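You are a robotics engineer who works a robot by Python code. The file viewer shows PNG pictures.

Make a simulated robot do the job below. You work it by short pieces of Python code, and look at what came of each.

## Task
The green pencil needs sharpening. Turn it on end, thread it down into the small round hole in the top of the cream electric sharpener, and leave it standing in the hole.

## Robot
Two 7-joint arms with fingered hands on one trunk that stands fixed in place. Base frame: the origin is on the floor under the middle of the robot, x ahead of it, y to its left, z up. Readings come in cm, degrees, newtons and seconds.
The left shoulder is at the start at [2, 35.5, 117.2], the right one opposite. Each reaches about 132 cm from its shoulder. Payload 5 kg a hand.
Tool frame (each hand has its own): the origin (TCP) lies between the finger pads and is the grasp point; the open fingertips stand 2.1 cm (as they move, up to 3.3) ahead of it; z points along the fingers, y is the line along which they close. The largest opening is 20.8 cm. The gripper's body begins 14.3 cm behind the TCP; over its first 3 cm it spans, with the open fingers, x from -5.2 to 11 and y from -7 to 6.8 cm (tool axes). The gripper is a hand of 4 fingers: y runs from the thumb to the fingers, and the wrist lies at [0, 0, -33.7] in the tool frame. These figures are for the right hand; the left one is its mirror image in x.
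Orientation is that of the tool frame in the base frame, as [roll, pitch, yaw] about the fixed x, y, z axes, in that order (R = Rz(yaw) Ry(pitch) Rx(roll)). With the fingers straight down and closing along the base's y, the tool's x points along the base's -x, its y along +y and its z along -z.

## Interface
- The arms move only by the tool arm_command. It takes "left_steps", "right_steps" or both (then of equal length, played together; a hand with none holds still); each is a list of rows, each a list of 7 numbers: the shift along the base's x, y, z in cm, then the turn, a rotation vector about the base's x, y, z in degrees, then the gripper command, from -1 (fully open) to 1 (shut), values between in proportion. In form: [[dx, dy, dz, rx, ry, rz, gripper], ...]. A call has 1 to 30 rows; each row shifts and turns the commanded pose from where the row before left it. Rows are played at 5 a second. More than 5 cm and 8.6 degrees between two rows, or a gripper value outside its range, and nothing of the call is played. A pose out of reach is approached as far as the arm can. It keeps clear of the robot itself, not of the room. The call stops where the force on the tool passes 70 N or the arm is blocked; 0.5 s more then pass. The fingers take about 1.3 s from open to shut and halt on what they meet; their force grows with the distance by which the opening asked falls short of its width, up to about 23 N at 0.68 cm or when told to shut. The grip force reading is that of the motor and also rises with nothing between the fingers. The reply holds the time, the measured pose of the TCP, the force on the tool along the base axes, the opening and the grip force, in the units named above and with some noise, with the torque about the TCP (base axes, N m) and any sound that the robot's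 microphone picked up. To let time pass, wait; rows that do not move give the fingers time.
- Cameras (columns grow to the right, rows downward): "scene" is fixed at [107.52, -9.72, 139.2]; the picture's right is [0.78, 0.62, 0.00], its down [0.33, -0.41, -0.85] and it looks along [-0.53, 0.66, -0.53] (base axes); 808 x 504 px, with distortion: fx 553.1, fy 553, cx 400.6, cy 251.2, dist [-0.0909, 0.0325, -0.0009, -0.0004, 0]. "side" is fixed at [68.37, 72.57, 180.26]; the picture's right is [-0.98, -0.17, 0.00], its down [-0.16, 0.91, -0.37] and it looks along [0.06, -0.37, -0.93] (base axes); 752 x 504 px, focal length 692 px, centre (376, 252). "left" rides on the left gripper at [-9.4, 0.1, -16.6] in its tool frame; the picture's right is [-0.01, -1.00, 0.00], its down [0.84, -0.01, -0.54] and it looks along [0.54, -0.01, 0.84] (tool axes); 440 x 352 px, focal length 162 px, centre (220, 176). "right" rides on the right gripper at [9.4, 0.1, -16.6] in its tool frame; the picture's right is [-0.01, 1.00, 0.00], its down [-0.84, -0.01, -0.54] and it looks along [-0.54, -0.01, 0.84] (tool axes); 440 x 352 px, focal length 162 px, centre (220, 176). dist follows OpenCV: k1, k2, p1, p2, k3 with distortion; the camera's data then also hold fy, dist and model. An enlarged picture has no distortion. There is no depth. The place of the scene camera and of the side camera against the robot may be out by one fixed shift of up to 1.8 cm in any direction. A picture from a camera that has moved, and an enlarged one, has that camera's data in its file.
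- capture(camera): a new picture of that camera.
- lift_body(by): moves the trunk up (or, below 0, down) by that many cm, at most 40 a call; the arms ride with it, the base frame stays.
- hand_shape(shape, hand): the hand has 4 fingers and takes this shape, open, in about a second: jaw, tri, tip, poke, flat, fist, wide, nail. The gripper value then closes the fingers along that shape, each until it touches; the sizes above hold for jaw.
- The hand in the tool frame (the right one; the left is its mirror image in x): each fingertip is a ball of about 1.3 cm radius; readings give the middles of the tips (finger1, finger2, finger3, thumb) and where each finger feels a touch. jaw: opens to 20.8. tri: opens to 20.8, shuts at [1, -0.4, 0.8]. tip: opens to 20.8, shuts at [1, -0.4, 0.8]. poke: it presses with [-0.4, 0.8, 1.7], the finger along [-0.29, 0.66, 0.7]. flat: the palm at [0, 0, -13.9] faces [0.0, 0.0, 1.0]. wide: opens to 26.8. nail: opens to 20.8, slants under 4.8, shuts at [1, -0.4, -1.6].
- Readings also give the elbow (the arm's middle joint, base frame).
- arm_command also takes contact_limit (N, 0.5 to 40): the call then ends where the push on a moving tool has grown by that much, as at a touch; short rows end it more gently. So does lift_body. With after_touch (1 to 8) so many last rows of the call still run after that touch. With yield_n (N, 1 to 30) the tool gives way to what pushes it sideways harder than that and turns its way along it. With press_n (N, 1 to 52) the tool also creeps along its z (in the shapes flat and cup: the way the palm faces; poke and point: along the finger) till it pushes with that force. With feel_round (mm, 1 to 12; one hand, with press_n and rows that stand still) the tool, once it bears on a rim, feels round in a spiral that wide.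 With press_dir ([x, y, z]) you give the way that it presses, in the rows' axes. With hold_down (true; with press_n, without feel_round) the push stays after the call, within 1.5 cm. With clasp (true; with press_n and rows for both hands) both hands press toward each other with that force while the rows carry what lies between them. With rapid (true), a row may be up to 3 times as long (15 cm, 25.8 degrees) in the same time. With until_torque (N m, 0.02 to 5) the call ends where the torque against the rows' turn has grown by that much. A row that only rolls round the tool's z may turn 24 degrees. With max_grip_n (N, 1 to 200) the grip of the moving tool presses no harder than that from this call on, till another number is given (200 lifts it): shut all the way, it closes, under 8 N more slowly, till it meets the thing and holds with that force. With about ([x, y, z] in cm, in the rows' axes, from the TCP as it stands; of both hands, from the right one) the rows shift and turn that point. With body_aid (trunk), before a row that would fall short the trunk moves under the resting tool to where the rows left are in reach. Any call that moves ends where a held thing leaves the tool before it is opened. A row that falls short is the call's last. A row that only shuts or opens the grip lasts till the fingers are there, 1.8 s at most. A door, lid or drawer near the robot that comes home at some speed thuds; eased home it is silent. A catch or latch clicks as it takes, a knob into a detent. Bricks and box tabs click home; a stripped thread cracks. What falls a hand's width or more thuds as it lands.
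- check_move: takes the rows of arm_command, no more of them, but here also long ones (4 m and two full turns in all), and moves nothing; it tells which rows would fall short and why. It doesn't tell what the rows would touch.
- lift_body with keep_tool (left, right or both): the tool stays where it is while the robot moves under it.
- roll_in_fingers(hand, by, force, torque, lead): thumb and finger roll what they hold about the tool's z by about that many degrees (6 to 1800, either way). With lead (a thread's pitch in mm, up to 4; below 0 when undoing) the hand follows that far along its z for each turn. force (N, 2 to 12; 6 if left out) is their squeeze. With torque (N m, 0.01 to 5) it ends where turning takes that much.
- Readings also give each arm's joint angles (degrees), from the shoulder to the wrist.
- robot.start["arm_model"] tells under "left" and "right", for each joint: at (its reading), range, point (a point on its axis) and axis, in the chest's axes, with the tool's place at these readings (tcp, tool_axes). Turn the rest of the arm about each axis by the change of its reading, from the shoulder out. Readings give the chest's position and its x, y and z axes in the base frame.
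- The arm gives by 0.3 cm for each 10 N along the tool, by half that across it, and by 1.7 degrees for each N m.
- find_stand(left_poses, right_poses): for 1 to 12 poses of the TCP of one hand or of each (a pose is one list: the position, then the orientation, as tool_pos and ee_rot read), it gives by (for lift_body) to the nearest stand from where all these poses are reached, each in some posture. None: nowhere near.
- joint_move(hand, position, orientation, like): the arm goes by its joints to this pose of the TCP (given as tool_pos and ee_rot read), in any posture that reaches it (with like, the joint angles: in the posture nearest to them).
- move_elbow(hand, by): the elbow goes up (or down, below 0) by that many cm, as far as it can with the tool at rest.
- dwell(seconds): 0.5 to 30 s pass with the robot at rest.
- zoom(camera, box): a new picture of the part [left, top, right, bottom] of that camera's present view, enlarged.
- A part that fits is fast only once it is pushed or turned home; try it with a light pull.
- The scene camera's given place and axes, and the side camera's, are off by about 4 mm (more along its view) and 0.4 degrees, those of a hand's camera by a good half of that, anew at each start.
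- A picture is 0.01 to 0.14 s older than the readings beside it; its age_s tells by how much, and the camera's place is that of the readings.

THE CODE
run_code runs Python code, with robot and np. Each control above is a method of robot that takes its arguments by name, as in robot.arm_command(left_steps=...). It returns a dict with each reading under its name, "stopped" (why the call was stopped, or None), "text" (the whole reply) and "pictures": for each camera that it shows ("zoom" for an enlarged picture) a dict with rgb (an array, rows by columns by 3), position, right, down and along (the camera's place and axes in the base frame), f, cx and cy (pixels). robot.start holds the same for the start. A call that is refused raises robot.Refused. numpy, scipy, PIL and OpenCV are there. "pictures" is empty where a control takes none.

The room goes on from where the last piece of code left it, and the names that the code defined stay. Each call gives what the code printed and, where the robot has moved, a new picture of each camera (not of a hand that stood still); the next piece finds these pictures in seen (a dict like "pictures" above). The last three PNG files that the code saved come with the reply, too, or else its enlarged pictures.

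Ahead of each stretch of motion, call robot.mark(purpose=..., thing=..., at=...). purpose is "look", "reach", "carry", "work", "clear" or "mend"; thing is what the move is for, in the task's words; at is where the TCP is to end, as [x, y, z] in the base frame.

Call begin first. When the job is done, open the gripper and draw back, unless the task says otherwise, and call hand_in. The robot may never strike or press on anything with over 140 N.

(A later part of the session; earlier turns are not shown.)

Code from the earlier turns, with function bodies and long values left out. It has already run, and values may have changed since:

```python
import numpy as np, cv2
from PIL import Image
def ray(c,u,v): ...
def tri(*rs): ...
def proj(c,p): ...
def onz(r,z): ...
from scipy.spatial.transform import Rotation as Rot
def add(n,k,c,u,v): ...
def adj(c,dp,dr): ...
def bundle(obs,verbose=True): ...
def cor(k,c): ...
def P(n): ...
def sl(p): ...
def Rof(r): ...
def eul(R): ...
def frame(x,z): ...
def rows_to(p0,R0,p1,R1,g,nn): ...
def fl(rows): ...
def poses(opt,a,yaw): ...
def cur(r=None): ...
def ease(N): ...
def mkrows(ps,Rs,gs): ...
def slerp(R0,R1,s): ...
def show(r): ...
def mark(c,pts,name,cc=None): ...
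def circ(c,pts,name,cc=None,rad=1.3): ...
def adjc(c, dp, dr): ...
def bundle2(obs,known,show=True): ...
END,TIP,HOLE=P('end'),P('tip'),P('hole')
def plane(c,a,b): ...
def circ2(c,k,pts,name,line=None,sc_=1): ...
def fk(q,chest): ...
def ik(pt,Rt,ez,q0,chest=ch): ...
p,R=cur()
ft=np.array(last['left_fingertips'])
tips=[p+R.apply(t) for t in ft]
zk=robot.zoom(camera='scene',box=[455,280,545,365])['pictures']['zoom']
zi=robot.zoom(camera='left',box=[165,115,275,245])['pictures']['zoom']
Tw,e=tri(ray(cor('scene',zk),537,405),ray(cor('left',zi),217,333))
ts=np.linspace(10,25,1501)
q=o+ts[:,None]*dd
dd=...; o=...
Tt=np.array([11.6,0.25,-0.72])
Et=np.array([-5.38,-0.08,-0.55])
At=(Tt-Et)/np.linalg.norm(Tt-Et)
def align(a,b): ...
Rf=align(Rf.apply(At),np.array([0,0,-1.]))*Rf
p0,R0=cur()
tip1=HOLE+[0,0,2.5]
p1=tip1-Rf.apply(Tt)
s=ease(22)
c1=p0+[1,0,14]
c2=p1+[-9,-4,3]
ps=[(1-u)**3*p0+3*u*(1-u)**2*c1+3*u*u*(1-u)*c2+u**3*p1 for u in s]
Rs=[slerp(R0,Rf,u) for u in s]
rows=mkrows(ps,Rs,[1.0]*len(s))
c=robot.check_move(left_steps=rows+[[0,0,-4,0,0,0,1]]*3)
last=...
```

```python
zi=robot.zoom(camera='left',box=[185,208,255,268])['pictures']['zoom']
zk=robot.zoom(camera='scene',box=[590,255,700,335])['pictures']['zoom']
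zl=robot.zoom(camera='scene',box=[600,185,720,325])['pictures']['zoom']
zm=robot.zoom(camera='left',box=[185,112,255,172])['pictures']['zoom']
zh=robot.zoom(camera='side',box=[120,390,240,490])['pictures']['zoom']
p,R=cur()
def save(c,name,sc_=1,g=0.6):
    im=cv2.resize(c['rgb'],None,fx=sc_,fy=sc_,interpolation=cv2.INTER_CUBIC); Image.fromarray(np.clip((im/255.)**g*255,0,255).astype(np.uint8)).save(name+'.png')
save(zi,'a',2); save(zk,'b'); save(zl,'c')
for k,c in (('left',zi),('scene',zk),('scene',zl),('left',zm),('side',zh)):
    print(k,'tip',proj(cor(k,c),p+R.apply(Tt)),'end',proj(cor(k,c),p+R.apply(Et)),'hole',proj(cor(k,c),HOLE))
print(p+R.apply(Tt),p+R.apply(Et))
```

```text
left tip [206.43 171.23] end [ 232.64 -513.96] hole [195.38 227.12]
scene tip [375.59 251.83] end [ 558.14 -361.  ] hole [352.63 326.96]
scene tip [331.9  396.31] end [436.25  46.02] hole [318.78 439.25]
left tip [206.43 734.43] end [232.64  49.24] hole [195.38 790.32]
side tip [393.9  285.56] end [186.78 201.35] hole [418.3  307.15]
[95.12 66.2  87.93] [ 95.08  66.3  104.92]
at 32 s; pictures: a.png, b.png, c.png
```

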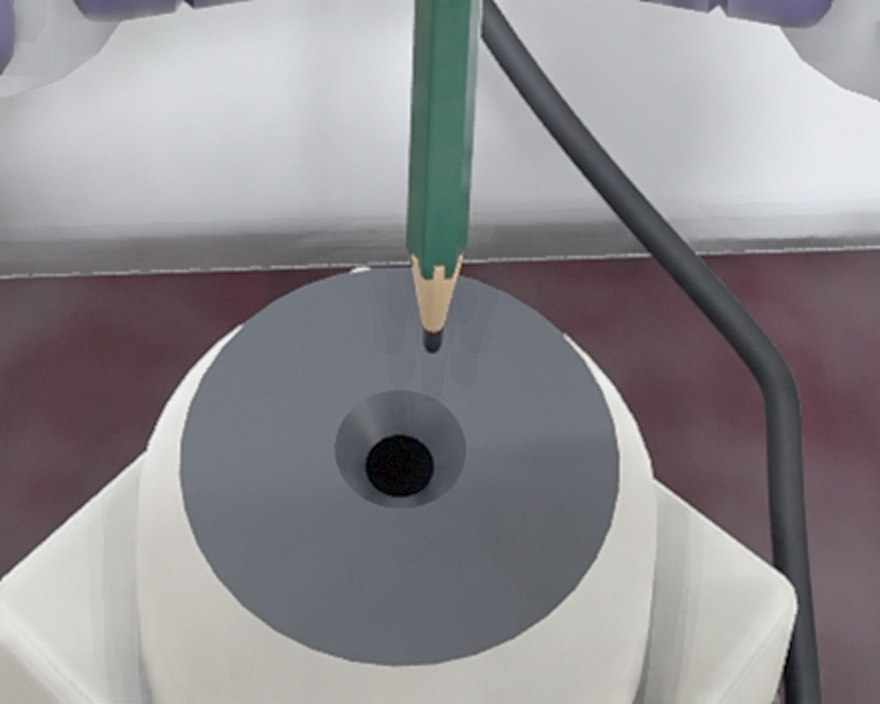

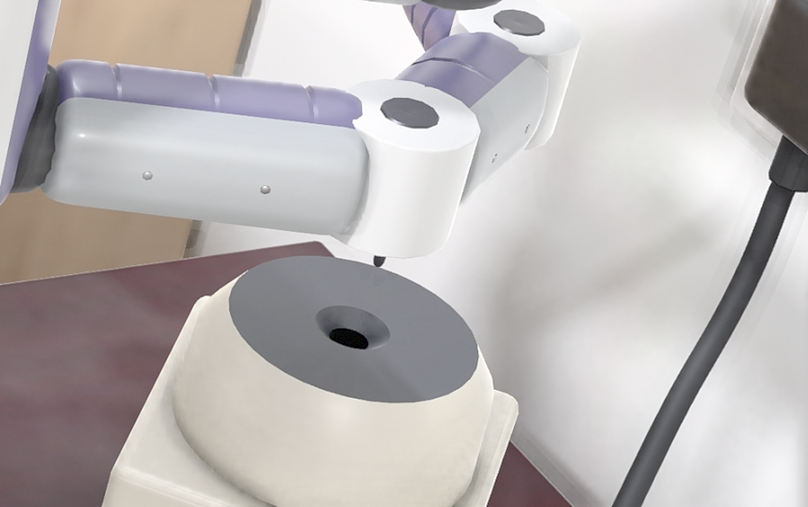

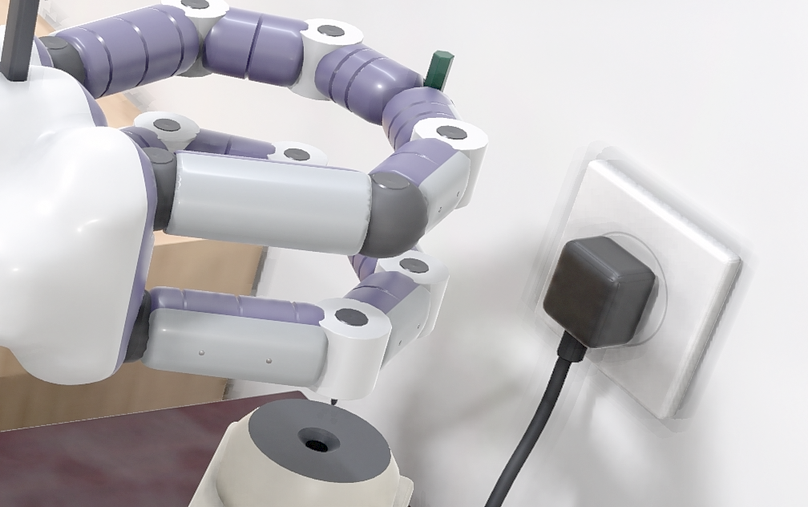

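```python
tipw,e1=tri(ray(cor('left',zi),216,175.5),ray(cor('scene',zk),378,267))
holew,e2=tri(ray(cor('left',zi),200,224.3),ray(cor('scene',zk),353,327))
endw,e3=tri(ray(cor('left',zm),236,49),ray(cor('scene',zl),444,54))
print(tipw,e1,holew,e2,endw,e3)
print('tip-hole',tipw-holew,'axis',(endw-tipw),np.linalg.norm(endw-tipw))
print('in tool',R.inv().apply(tipw-p),R.inv().apply(endw-p))
save(zm,'a',2); save(zh,'b')
```

```text
[95.32 66.05 87.67] [np.float64(0.039036240633396356), np.float64(0.039036240633359656)] [95.12 66.35 85.49] [np.float64(0.042395422933890564), np.float64(0.04239542293388031)] [ 95.39  66.48 104.72] [np.float64(0.11744314891132521), np.float64(0.1174431489112994)]
tip-hole [ 0.2  -0.3   2.18] axis [ 0.07  0.43 17.06] 17.063134442203538
in tool [11.87  0.01 -0.69] [-5.18 -0.18 -0.2 ]
at 32 s; pictures: a.png, b.png
```

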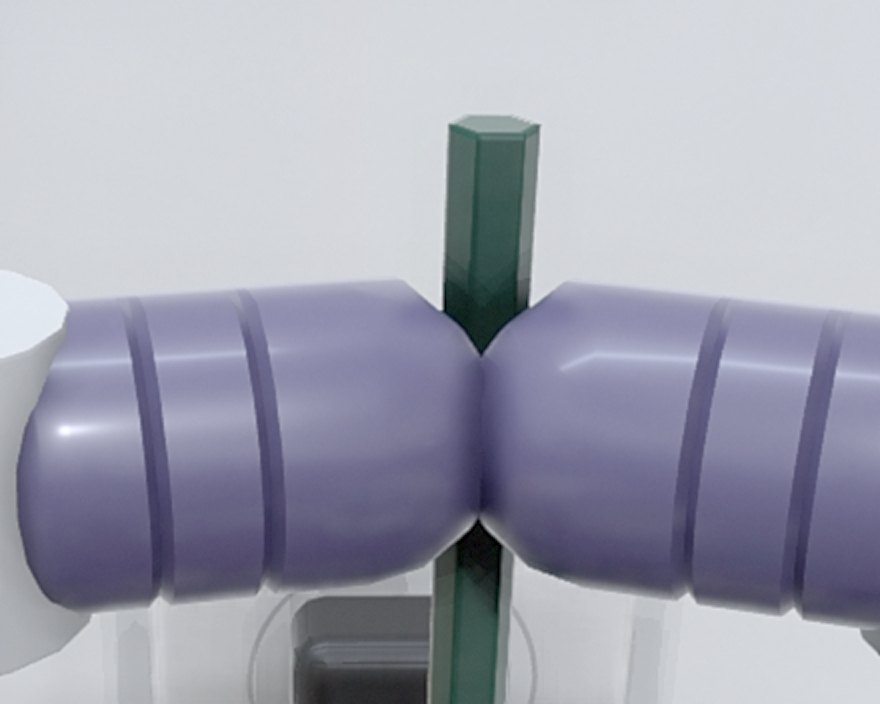

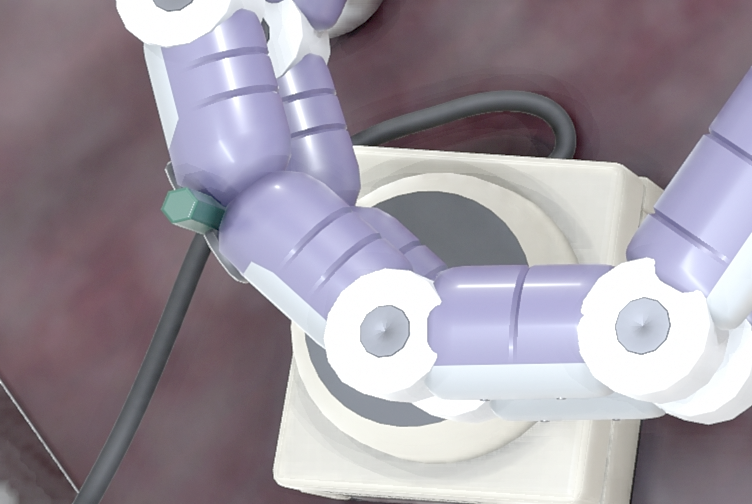

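```python
endw,e3=tri(ray(cor('left',zm),247,63),ray(cor('scene',zl),444,54),ray(cor('side',zh),179,206)); print(endw,e3, proj(cor('left',zm),endw))
endw2,e3=tri(ray(cor('scene',zl),444,54),ray(cor('side',zh),179,206)); print(endw2,e3)
p0,R0=cur()
Tt=R0.inv().apply(tipw-p0); Et=R0.inv().apply(endw-p0); At=(Tt-Et)/np.linalg.norm(Tt-Et); print(Tt,Et)
R1=align(R0.apply(At),np.array([0,0,-1.]))*R0; print((R1*R0.inv()).as_rotvec(degrees=True))
s=ease(6); goal=holew+[0,0,-0.3]
Rs=[slerp(R0,R1,min(1,1.6*u)) for u in s]
ps=[tipw+(goal-tipw)*np.array([min(1,1.6*u),min(1,1.6*u),u])-Rr.apply(Tt) for u,Rr in zip(s,Rs)]
robot.mark(purpose='work',thing='green pencil into the sharpener hole',at=[float(v) for v in ps[-1]+[0,0,-3.5]])
last=robot.arm_command(left_steps=mkrows(ps,Rs,[1.0]*len(s)),contact_limit=3); show(last); print(ps[-1])
p,R=cur(); print('tip',p+R.apply(Tt),'end',p+R.apply(Et))
zi=robot.zoom(camera='left',box=[185,200,255,260])['pictures']['zoom']
zk=robot.zoom(camera='scene',box=[590,255,700,335])['pictures']['zoom']
save(zi,'a',2); save(zk,'b')
```

```text
[ 95.39  66.36 104.63] [np.float64(0.06790740799711678), np.float64(0.02890711991889445), np.float64(0.08397458837016662)] [242.87  63.67]
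[ 95.36  66.41 104.61] [np.float64(0.04557254722957756), np.float64(0.045572547229549974)]
[11.87  0.01 -0.69] [-5.09 -0.26 -0.29]
[ 1.06 -0.24 -0.  ]
rows 6 max step 0.63 0.43
stopped None
time 33.8
left_tool_pos [95.28, 66.85, 97.03]
left_ee_rot [-22.5, 88.4, 24.5]
left_wrist_force [-0.1, -0.1, 0.2]
left_moment [-0.01, 0.0, -0.01]
left_finger_gap 0.0
left_finger_force 4.8
left_shape nail
left_fingertips [[-2.88, 1.02, -1.51], [2.9, 1.14, -1.59], [2.89, -1.06, -1.57], [-2.94, -1.2, -1.5]]
left_touch [[-2.98, 0.07, -0.72], [3.01, 0.23, -0.62], [3.01, -0.31, -0.59], [-3.08, -0.38, -0.53]]
left_joint angles [-48.9, 144.1, 30.9, 98.9, -153.9, 86.1, 34.7]
left_elbow [38.31, 63.65, 120.74]
left joints allow a turn about the tool's z of [210.0, -150.0]
[95.27 66.78 97.07]
tip [95.1  66.49 85.15] end [ 95.14  66.4  102.11]
at 34 s; pictures: scene, left, side, a.png, b.png
```

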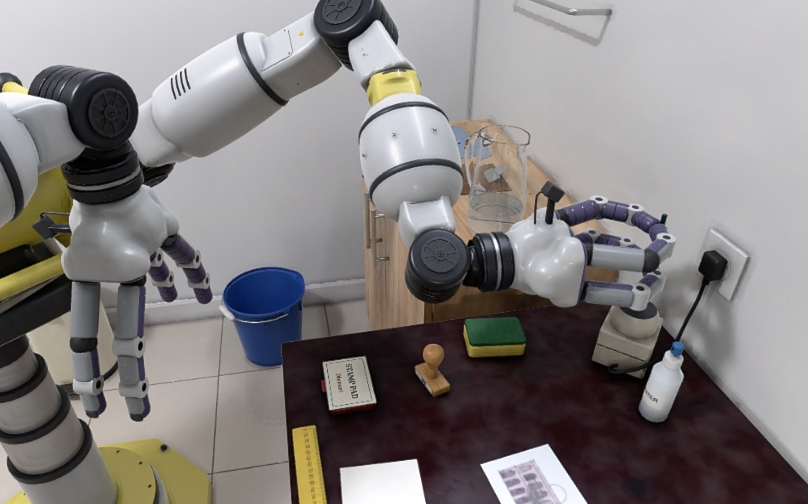

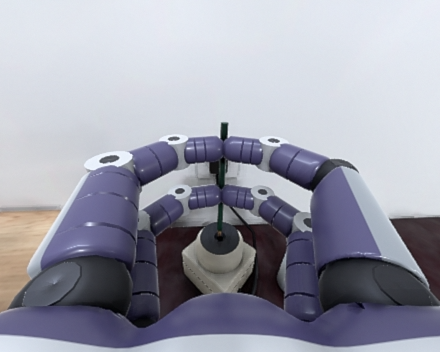

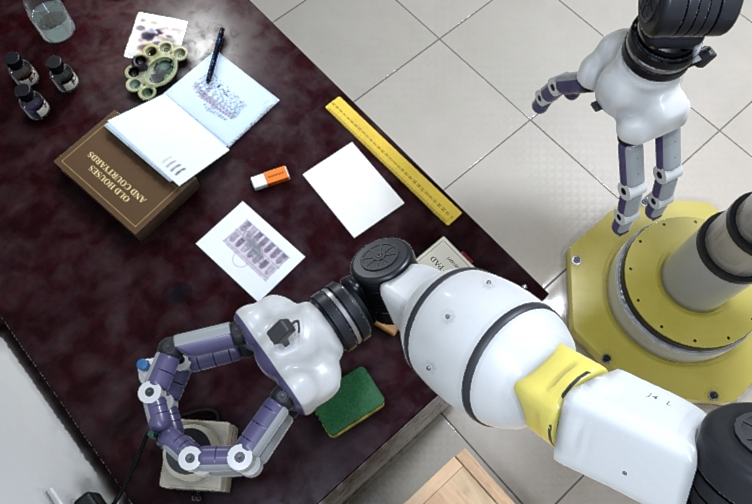

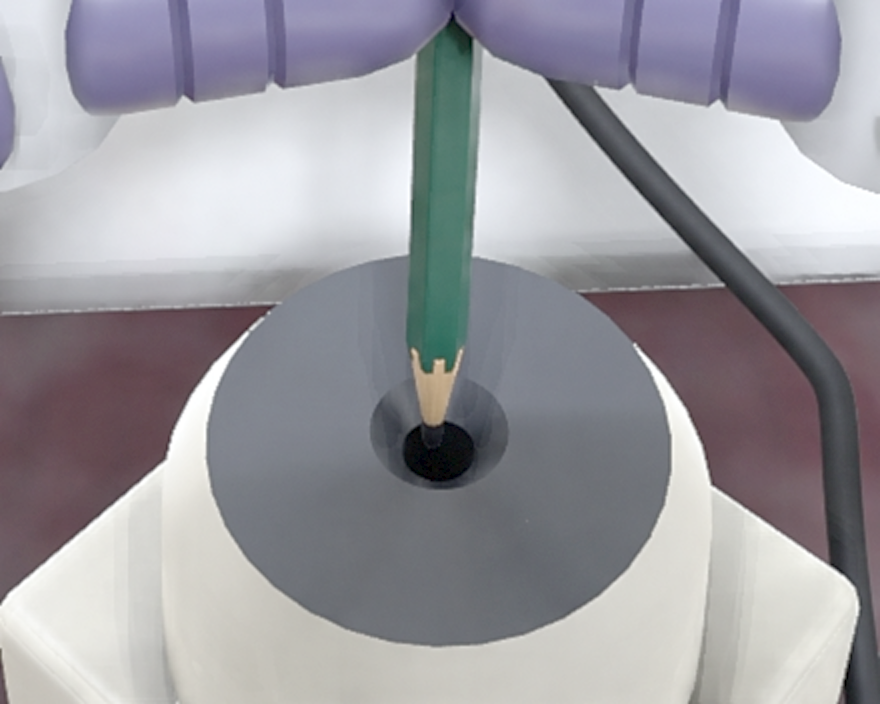

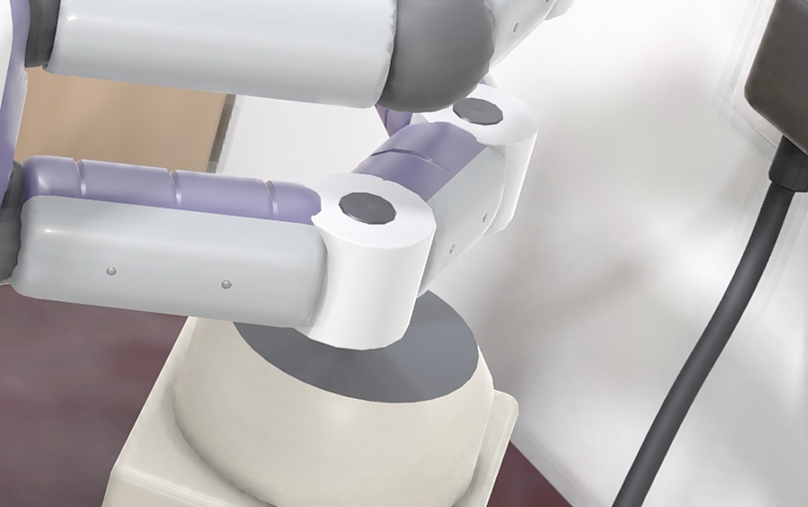

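```python
rows=[[0.03,-0.035,-0.3,0,0,0,1.0]]*2+[[0,0,-0.3,0,0,0,1.0]]*16
last=robot.arm_command(left_steps=rows,contact_limit=2.5); show(last)
print([l for l in last['text'].split('\n') if not l.startswith(('left_','right_'))])
p,R=cur(); print('tip',p+R.apply(Tt),'end',p+R.apply(Et),'depth',holew[2]-(p+R.apply(Tt))[2])
zi=robot.zoom(camera='left',box=[180,185,260,255])['pictures']['zoom']
zm=robot.zoom(camera='left',box=[185,112,255,172])['pictures']['zoom']
zl=robot.zoom(camera='scene',box=[590,200,720,385])['pictures']['zoom']
save(zi,'a',2); save(zm,'b',2); save(zl,'c')
```

```text
stopped stopped in row 13 (left hand): the force on the tool changed by as much as was asked; the commanded pose now lies on the row's line, as far along as the tool got
time 36.9
left_tool_pos [95.39, 66.76, 93.83]
left_ee_rot [-22.0, 88.6, 25.0]
left_wrist_force [1.0, -0.5, 1.2]
left_moment [-0.05, 0.0, 0.0]
left_finger_gap 0.0
left_finger_force 5.1
left_shape nail
left_fingertips [[-2.88, 1.02, -1.51], [2.9, 1.14, -1.59], [2.89, -1.06, -1.57], [-2.94, -1.2, -1.5]]
left_touch [[-3.04, 0.11, -0.63], [2.99, 0.24, -0.64], [2.94, -0.26, -0.48], [-3.17, -0.42, -0.4]]
left_joint angles [-51.3, 144.7, 30.4, 98.6, -154.8, 86.8, 37.1]
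left_elbow [39.84, 63.22, 119.63]
left joints allow a turn about the tool's z of [210.0, -140.0]
['time: 36.9', "left joints allow a turn about the tool's z of: [210.0, -140.0]", 'trunk travel left (down, up): [-34.9, 27.2]', 'chest position: [1.18, -0.03, 97.05]', 'chest axes: [[0.9988, 0.0, -0.0489], [0.0, 1.0, 0.0], [0.0489, 0.0, 0.9988]]', "stopped in row 13 (left hand): the force on the tool changed by as much as was asked; the commanded pose now lies on the row's line, as far along as the tool got"]
tip [95.18 66.38 81.95] end [95.27 66.32 98.91] depth 3.539777812872771
at 37 s; pictures: scene, left, side, a.png, b.png, c.png
```

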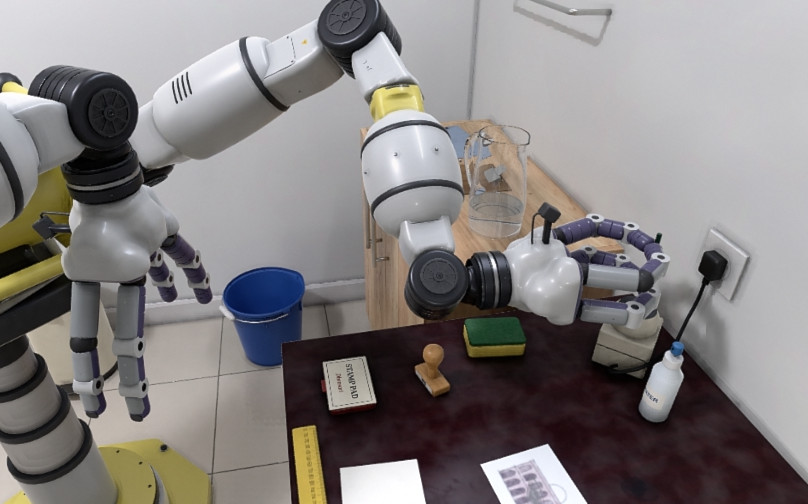

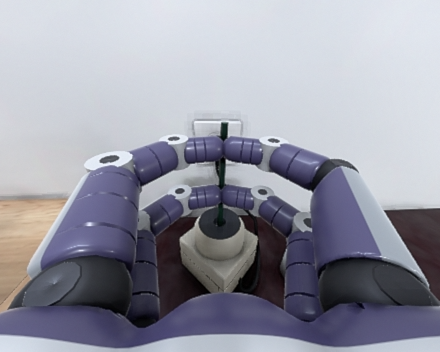

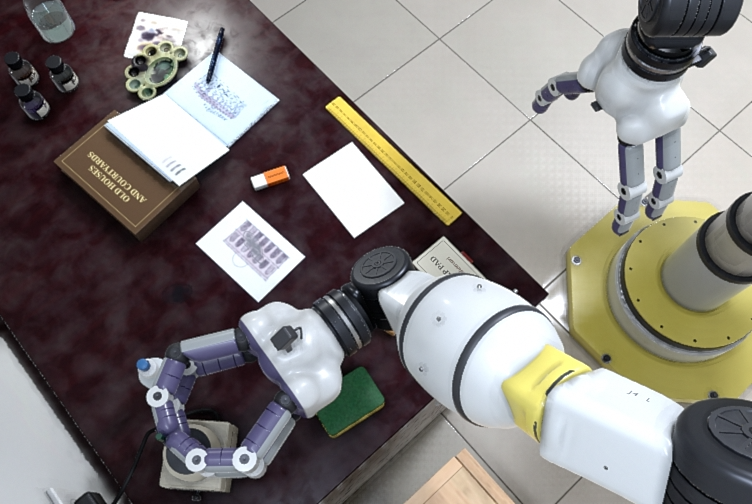

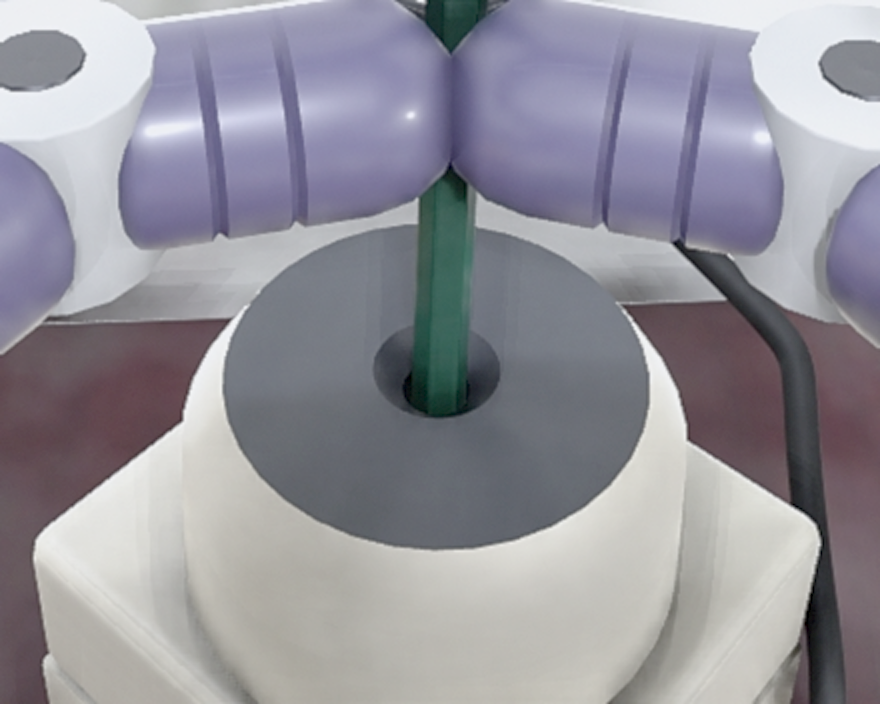

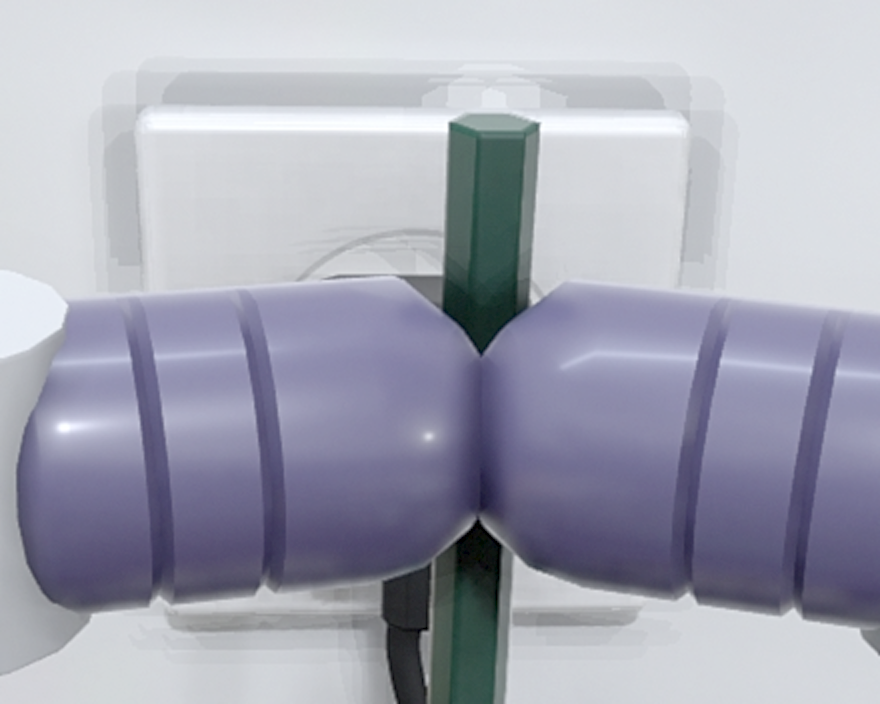

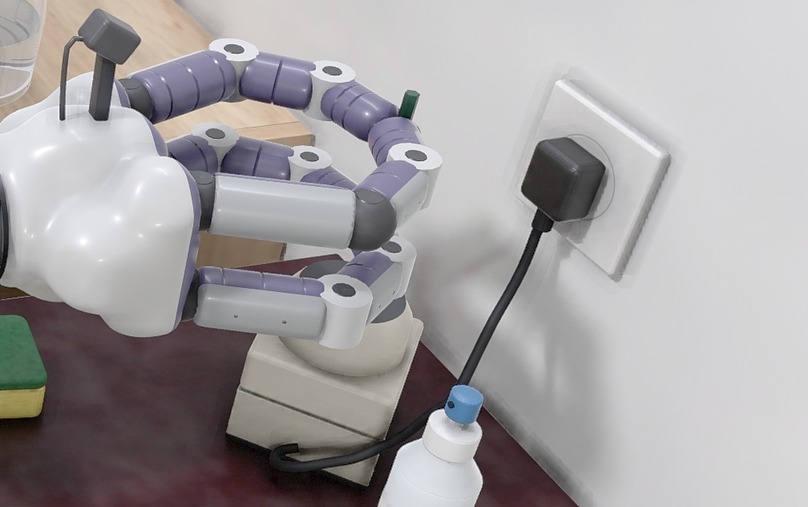

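```python
rows=[[-0.02,0.02,0,0,0,0,1.0]]*2+[[0,0,0,0,0,0,1.0]]*4
last=robot.arm_command(left_steps=rows,press_n=3.5,press_dir=[0,0,-1]); show(last)
print([l for l in last['text'].split('\n') if not l.startswith(('left_','right_'))])
p,R=cur(); print('tip',p+R.apply(Tt),'end',p+R.apply(Et),'depth',holew[2]-(p+R.apply(Tt))[2])
zi=robot.zoom(camera='left',box=[180,185,260,255])['pictures']['zoom']
zm=robot.zoom(camera='left',box=[185,112,255,172])['pictures']['zoom']
save(zi,'a',2); save(zm,'b',2)
```

```text
stopped None
time 38.5
left_tool_pos [95.37, 66.8, 93.83]
left_ee_rot [-24.8, 88.5, 22.3]
left_wrist_force [-0.4, 0.4, 2.8]
left_mean force [0.16, -0.01, 3.71]
left_moment [-0.04, 0.0, 0.06]
left_finger_gap 0.0
left_finger_force 4.7
left_shape nail
left_fingertips [[-2.88, 1.02, -1.51], [2.9, 1.14, -1.59], [2.89, -1.06, -1.57], [-2.94, -1.2, -1.5]]
left_touch [[-3.0, 0.11, -0.68], [2.92, 0.16, -0.88], [2.89, -0.31, -0.52], [-3.11, -0.41, -0.45]]
left_joint angles [-51.2, 144.7, 30.3, 98.6, -154.8, 86.7, 37.2]
left_elbow [39.89, 63.52, 119.43]
left joints allow a turn about the tool's z of [210.0, -140.0]
['time: 38.5', "left joints allow a turn about the tool's z of: [210.0, -140.0]", 'trunk travel left (down, up): [-34.9, 27.2]', 'chest position: [1.17, -0.04, 97.05]', 'chest axes: [[0.9988, 0.0, -0.0488], [0.0, 1.0, 0.0001], [0.0488, -0.0001, 0.9988]]']
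tip [95.18 66.42 81.95] end [95.24 66.36 98.91] depth 3.5400350101166396
at 38 s; pictures: scene, side, a.png, b.png
```

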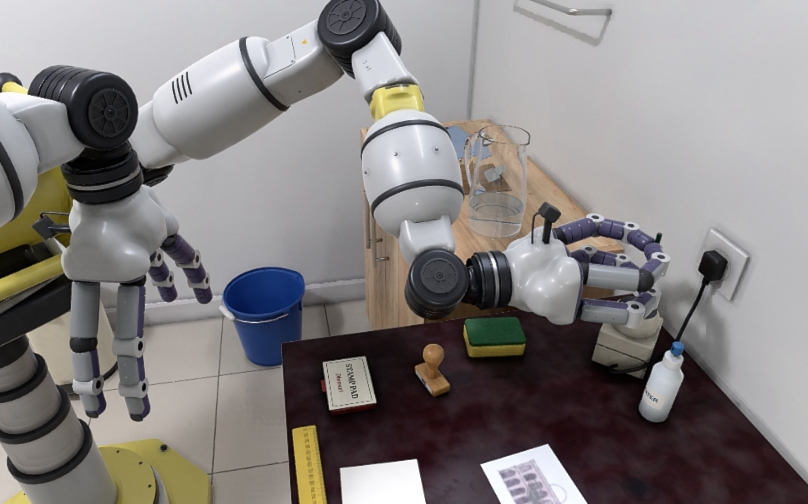

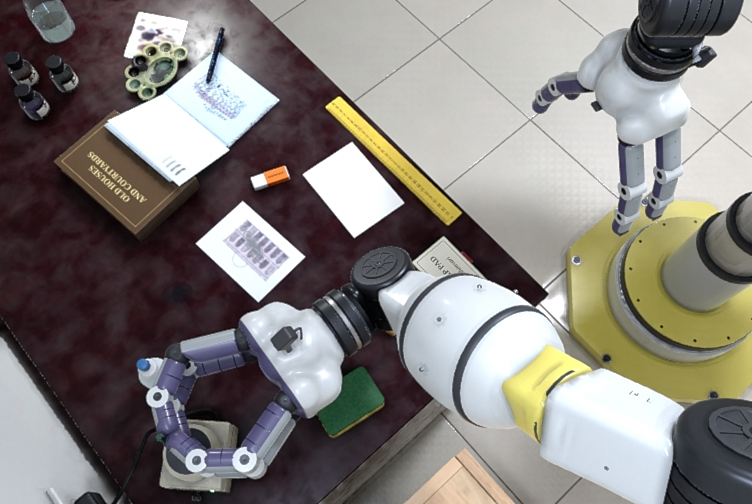

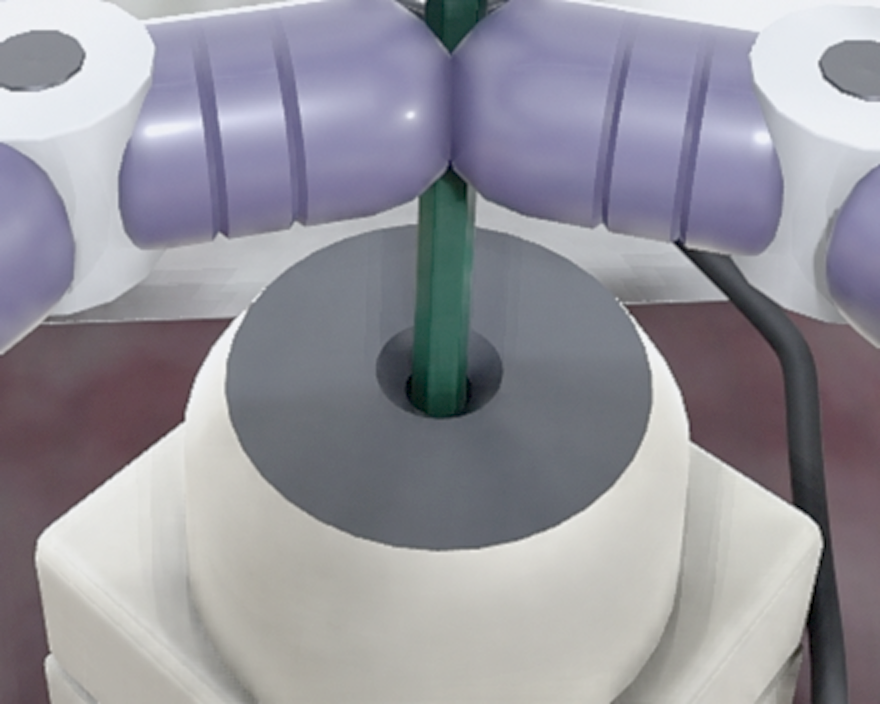

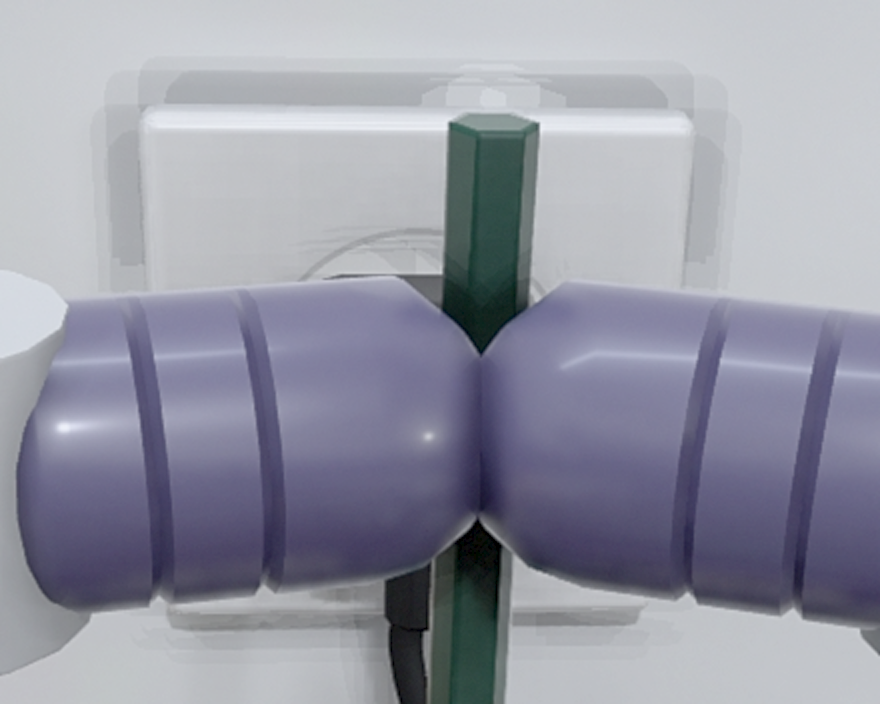

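```python
p0,R0=cur(); f=R0.apply([0,0,1]); f[2]=0; f/=np.linalg.norm(f)
pe=p0-11*f+[0,0,9]
robot.mark(purpose='clear',thing='green pencil',at=[float(v) for v in pe])
s=ease(10); c1=p0-7*f+[0,0,2]
ps=[(1-u)**2*p0+2*u*(1-u)*c1+u*u*pe for u in s]
back=mkrows(ps,[R0]*len(s),[0.58 if u<0.4 else 0.58-1.58*(u-0.4)/0.6 for u in s])
back=[r_[:6]+[max(-1.0,r_[6])] for r_ in back]
opn=[[0,0,0,0,0,0,g] for g in (0.92,0.82,0.7,0.58)]
print(robot.check_move(left_steps=opn+back)['text'])
last=robot.arm_command(left_steps=opn); show(last)
zi=robot.zoom(camera='left',box=[150,110,290,250])['pictures']['zoom']; save(zi,'a',2)
```

```text
rows 10 max step 1.98 0.0
every row is in reach
left fingertips at the last pose, as now bent (base frame): [[86.1, 58.3, 105.6], [86.1, 58.3, 99.8], [87.7, 56.8, 99.8], [87.7, 56.8, 105.6]]
stopped None
time 40.8
left_tool_pos [95.24, 66.75, 93.78]
left_ee_rot [-22.6, 88.6, 24.6]
left_wrist_force [-0.2, -0.2, -0.1]
left_mean force [-0.07, 0.29, 0.51]
left_moment [0.03, -0.01, 0.01]
left_finger_gap 4.59
left_finger_force 0.0
left_shape nail
left_fingertips [[-2.91, 3.41, -1.55], [2.9, 3.52, -1.56], [2.94, -3.42, -1.55], [-2.99, -3.45, -1.64]]
left_joint angles [-51.3, 144.7, 30.3, 98.6, -154.8, 86.8, 37.3]
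left_elbow [39.84, 63.37, 119.51]
left joints allow a turn about the tool's z of [210.0, -140.0]
at 41 s; pictures: scene, left, side, a.png
```

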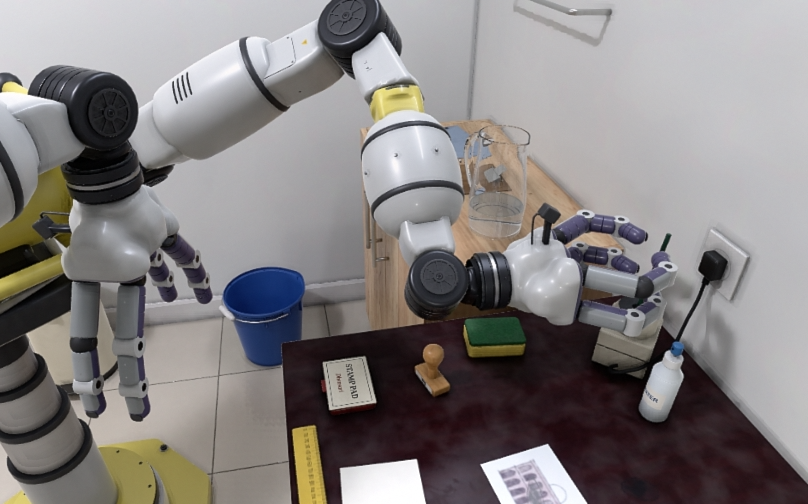

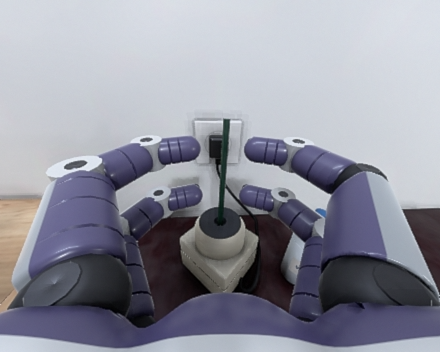

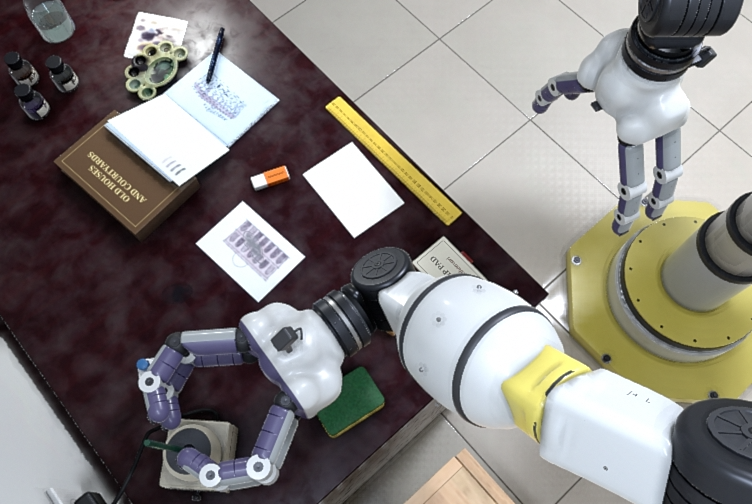

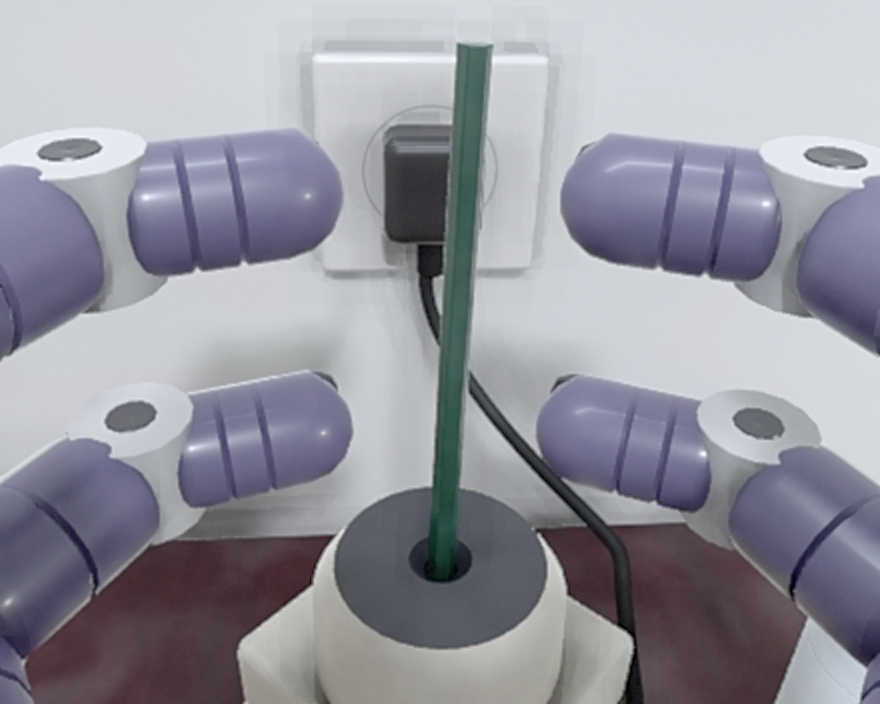

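```python
last=robot.arm_command(left_steps=back); show(last)
zl=robot.zoom(camera='scene',box=[570,215,730,430])['pictures']['zoom']
zh=robot.zoom(camera='side',box=[120,400,260,504])['pictures']['zoom']
zs=robot.zoom(camera='scene',box=[440,280,560,380])['pictures']['zoom']
```

```text
stopped None
time 43.3
left_tool_pos [87.85, 58.82, 102.78]
left_ee_rot [-23.5, 88.6, 23.4]
left_wrist_force [-1.7, 0.2, 0.0]
left_moment [-0.01, -0.01, -0.04]
left_finger_gap 14.96
left_finger_force 0.0
left_shape nail
left_fingertips [[-2.87, 9.17, 0.88], [2.85, 9.22, 0.85], [2.9, -9.22, 0.87], [-2.82, -9.34, 0.92]]
left_joint angles [-42.4, 144.6, 35.6, 110.9, -148.5, 96.3, 32.1]
left_elbow [35.7, 63.33, 125.24]
left joints allow a turn about the tool's z of [200.0, -150.0]
at 44 s; pictures: scene, left, side, 146_zoom.png, 147_zoom.png, 148_zoom.png
```

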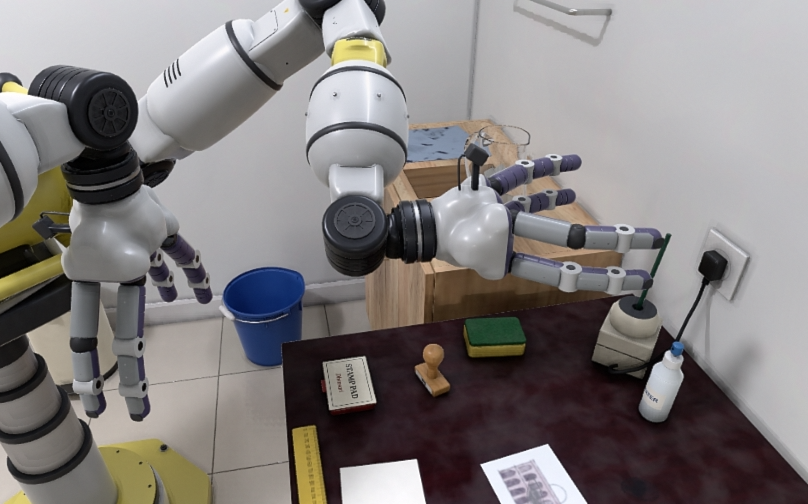

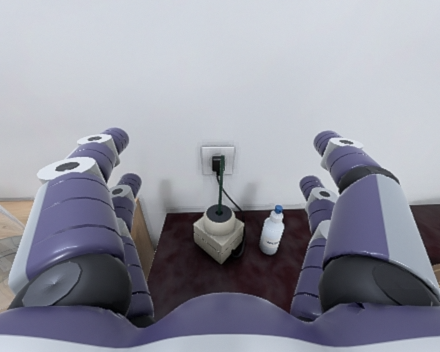

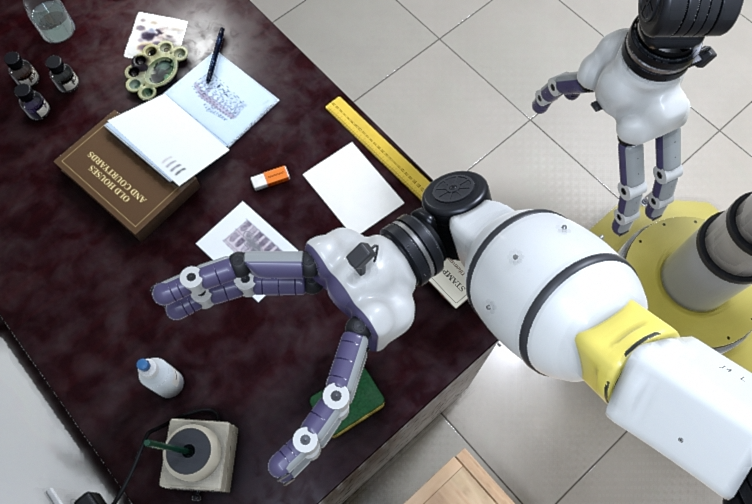

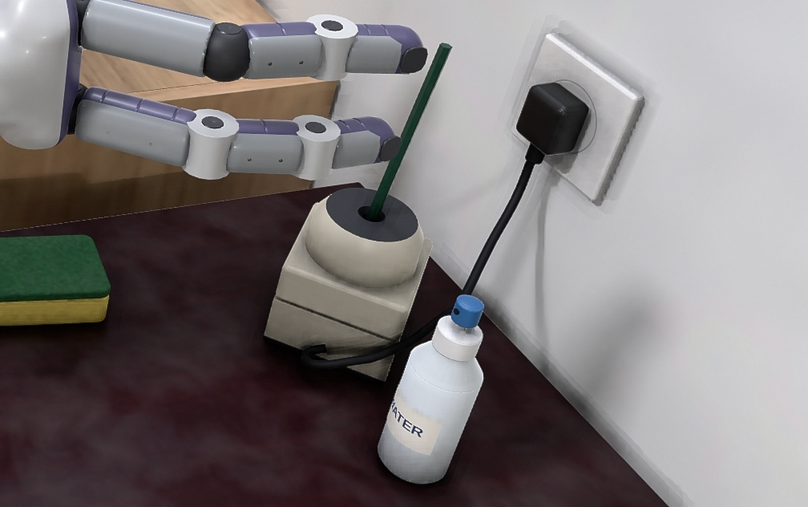

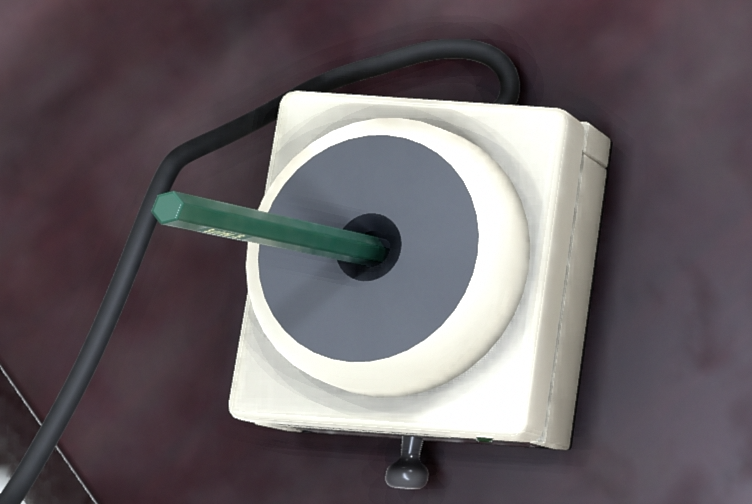

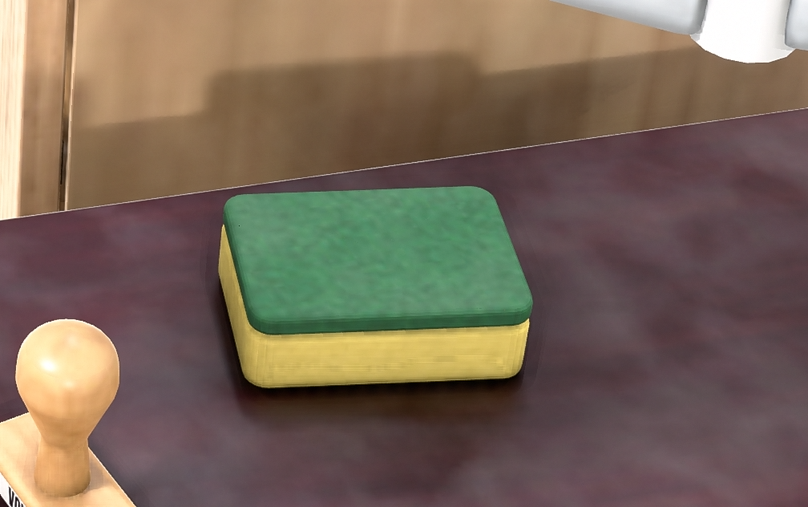

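```python
top,e=tri(ray(cor('side',zh),166,207),ray(cor('scene',zl),445,46)); v=top-holew
print(top,e,'lean',np.degrees(np.arctan2(np.linalg.norm(v[:2]),v[2])),'depth',17.03-np.linalg.norm(v))
```

```text
[96.26 67.15 98.91] [np.float64(0.01314229360817131), np.float64(0.013142293608196586)] lean 5.9021672508914405 depth 3.5348938585930885
at 44 s; pictures: none, as the robot has not moved
```

Request:
hand_in()

```text
Handed in.
```

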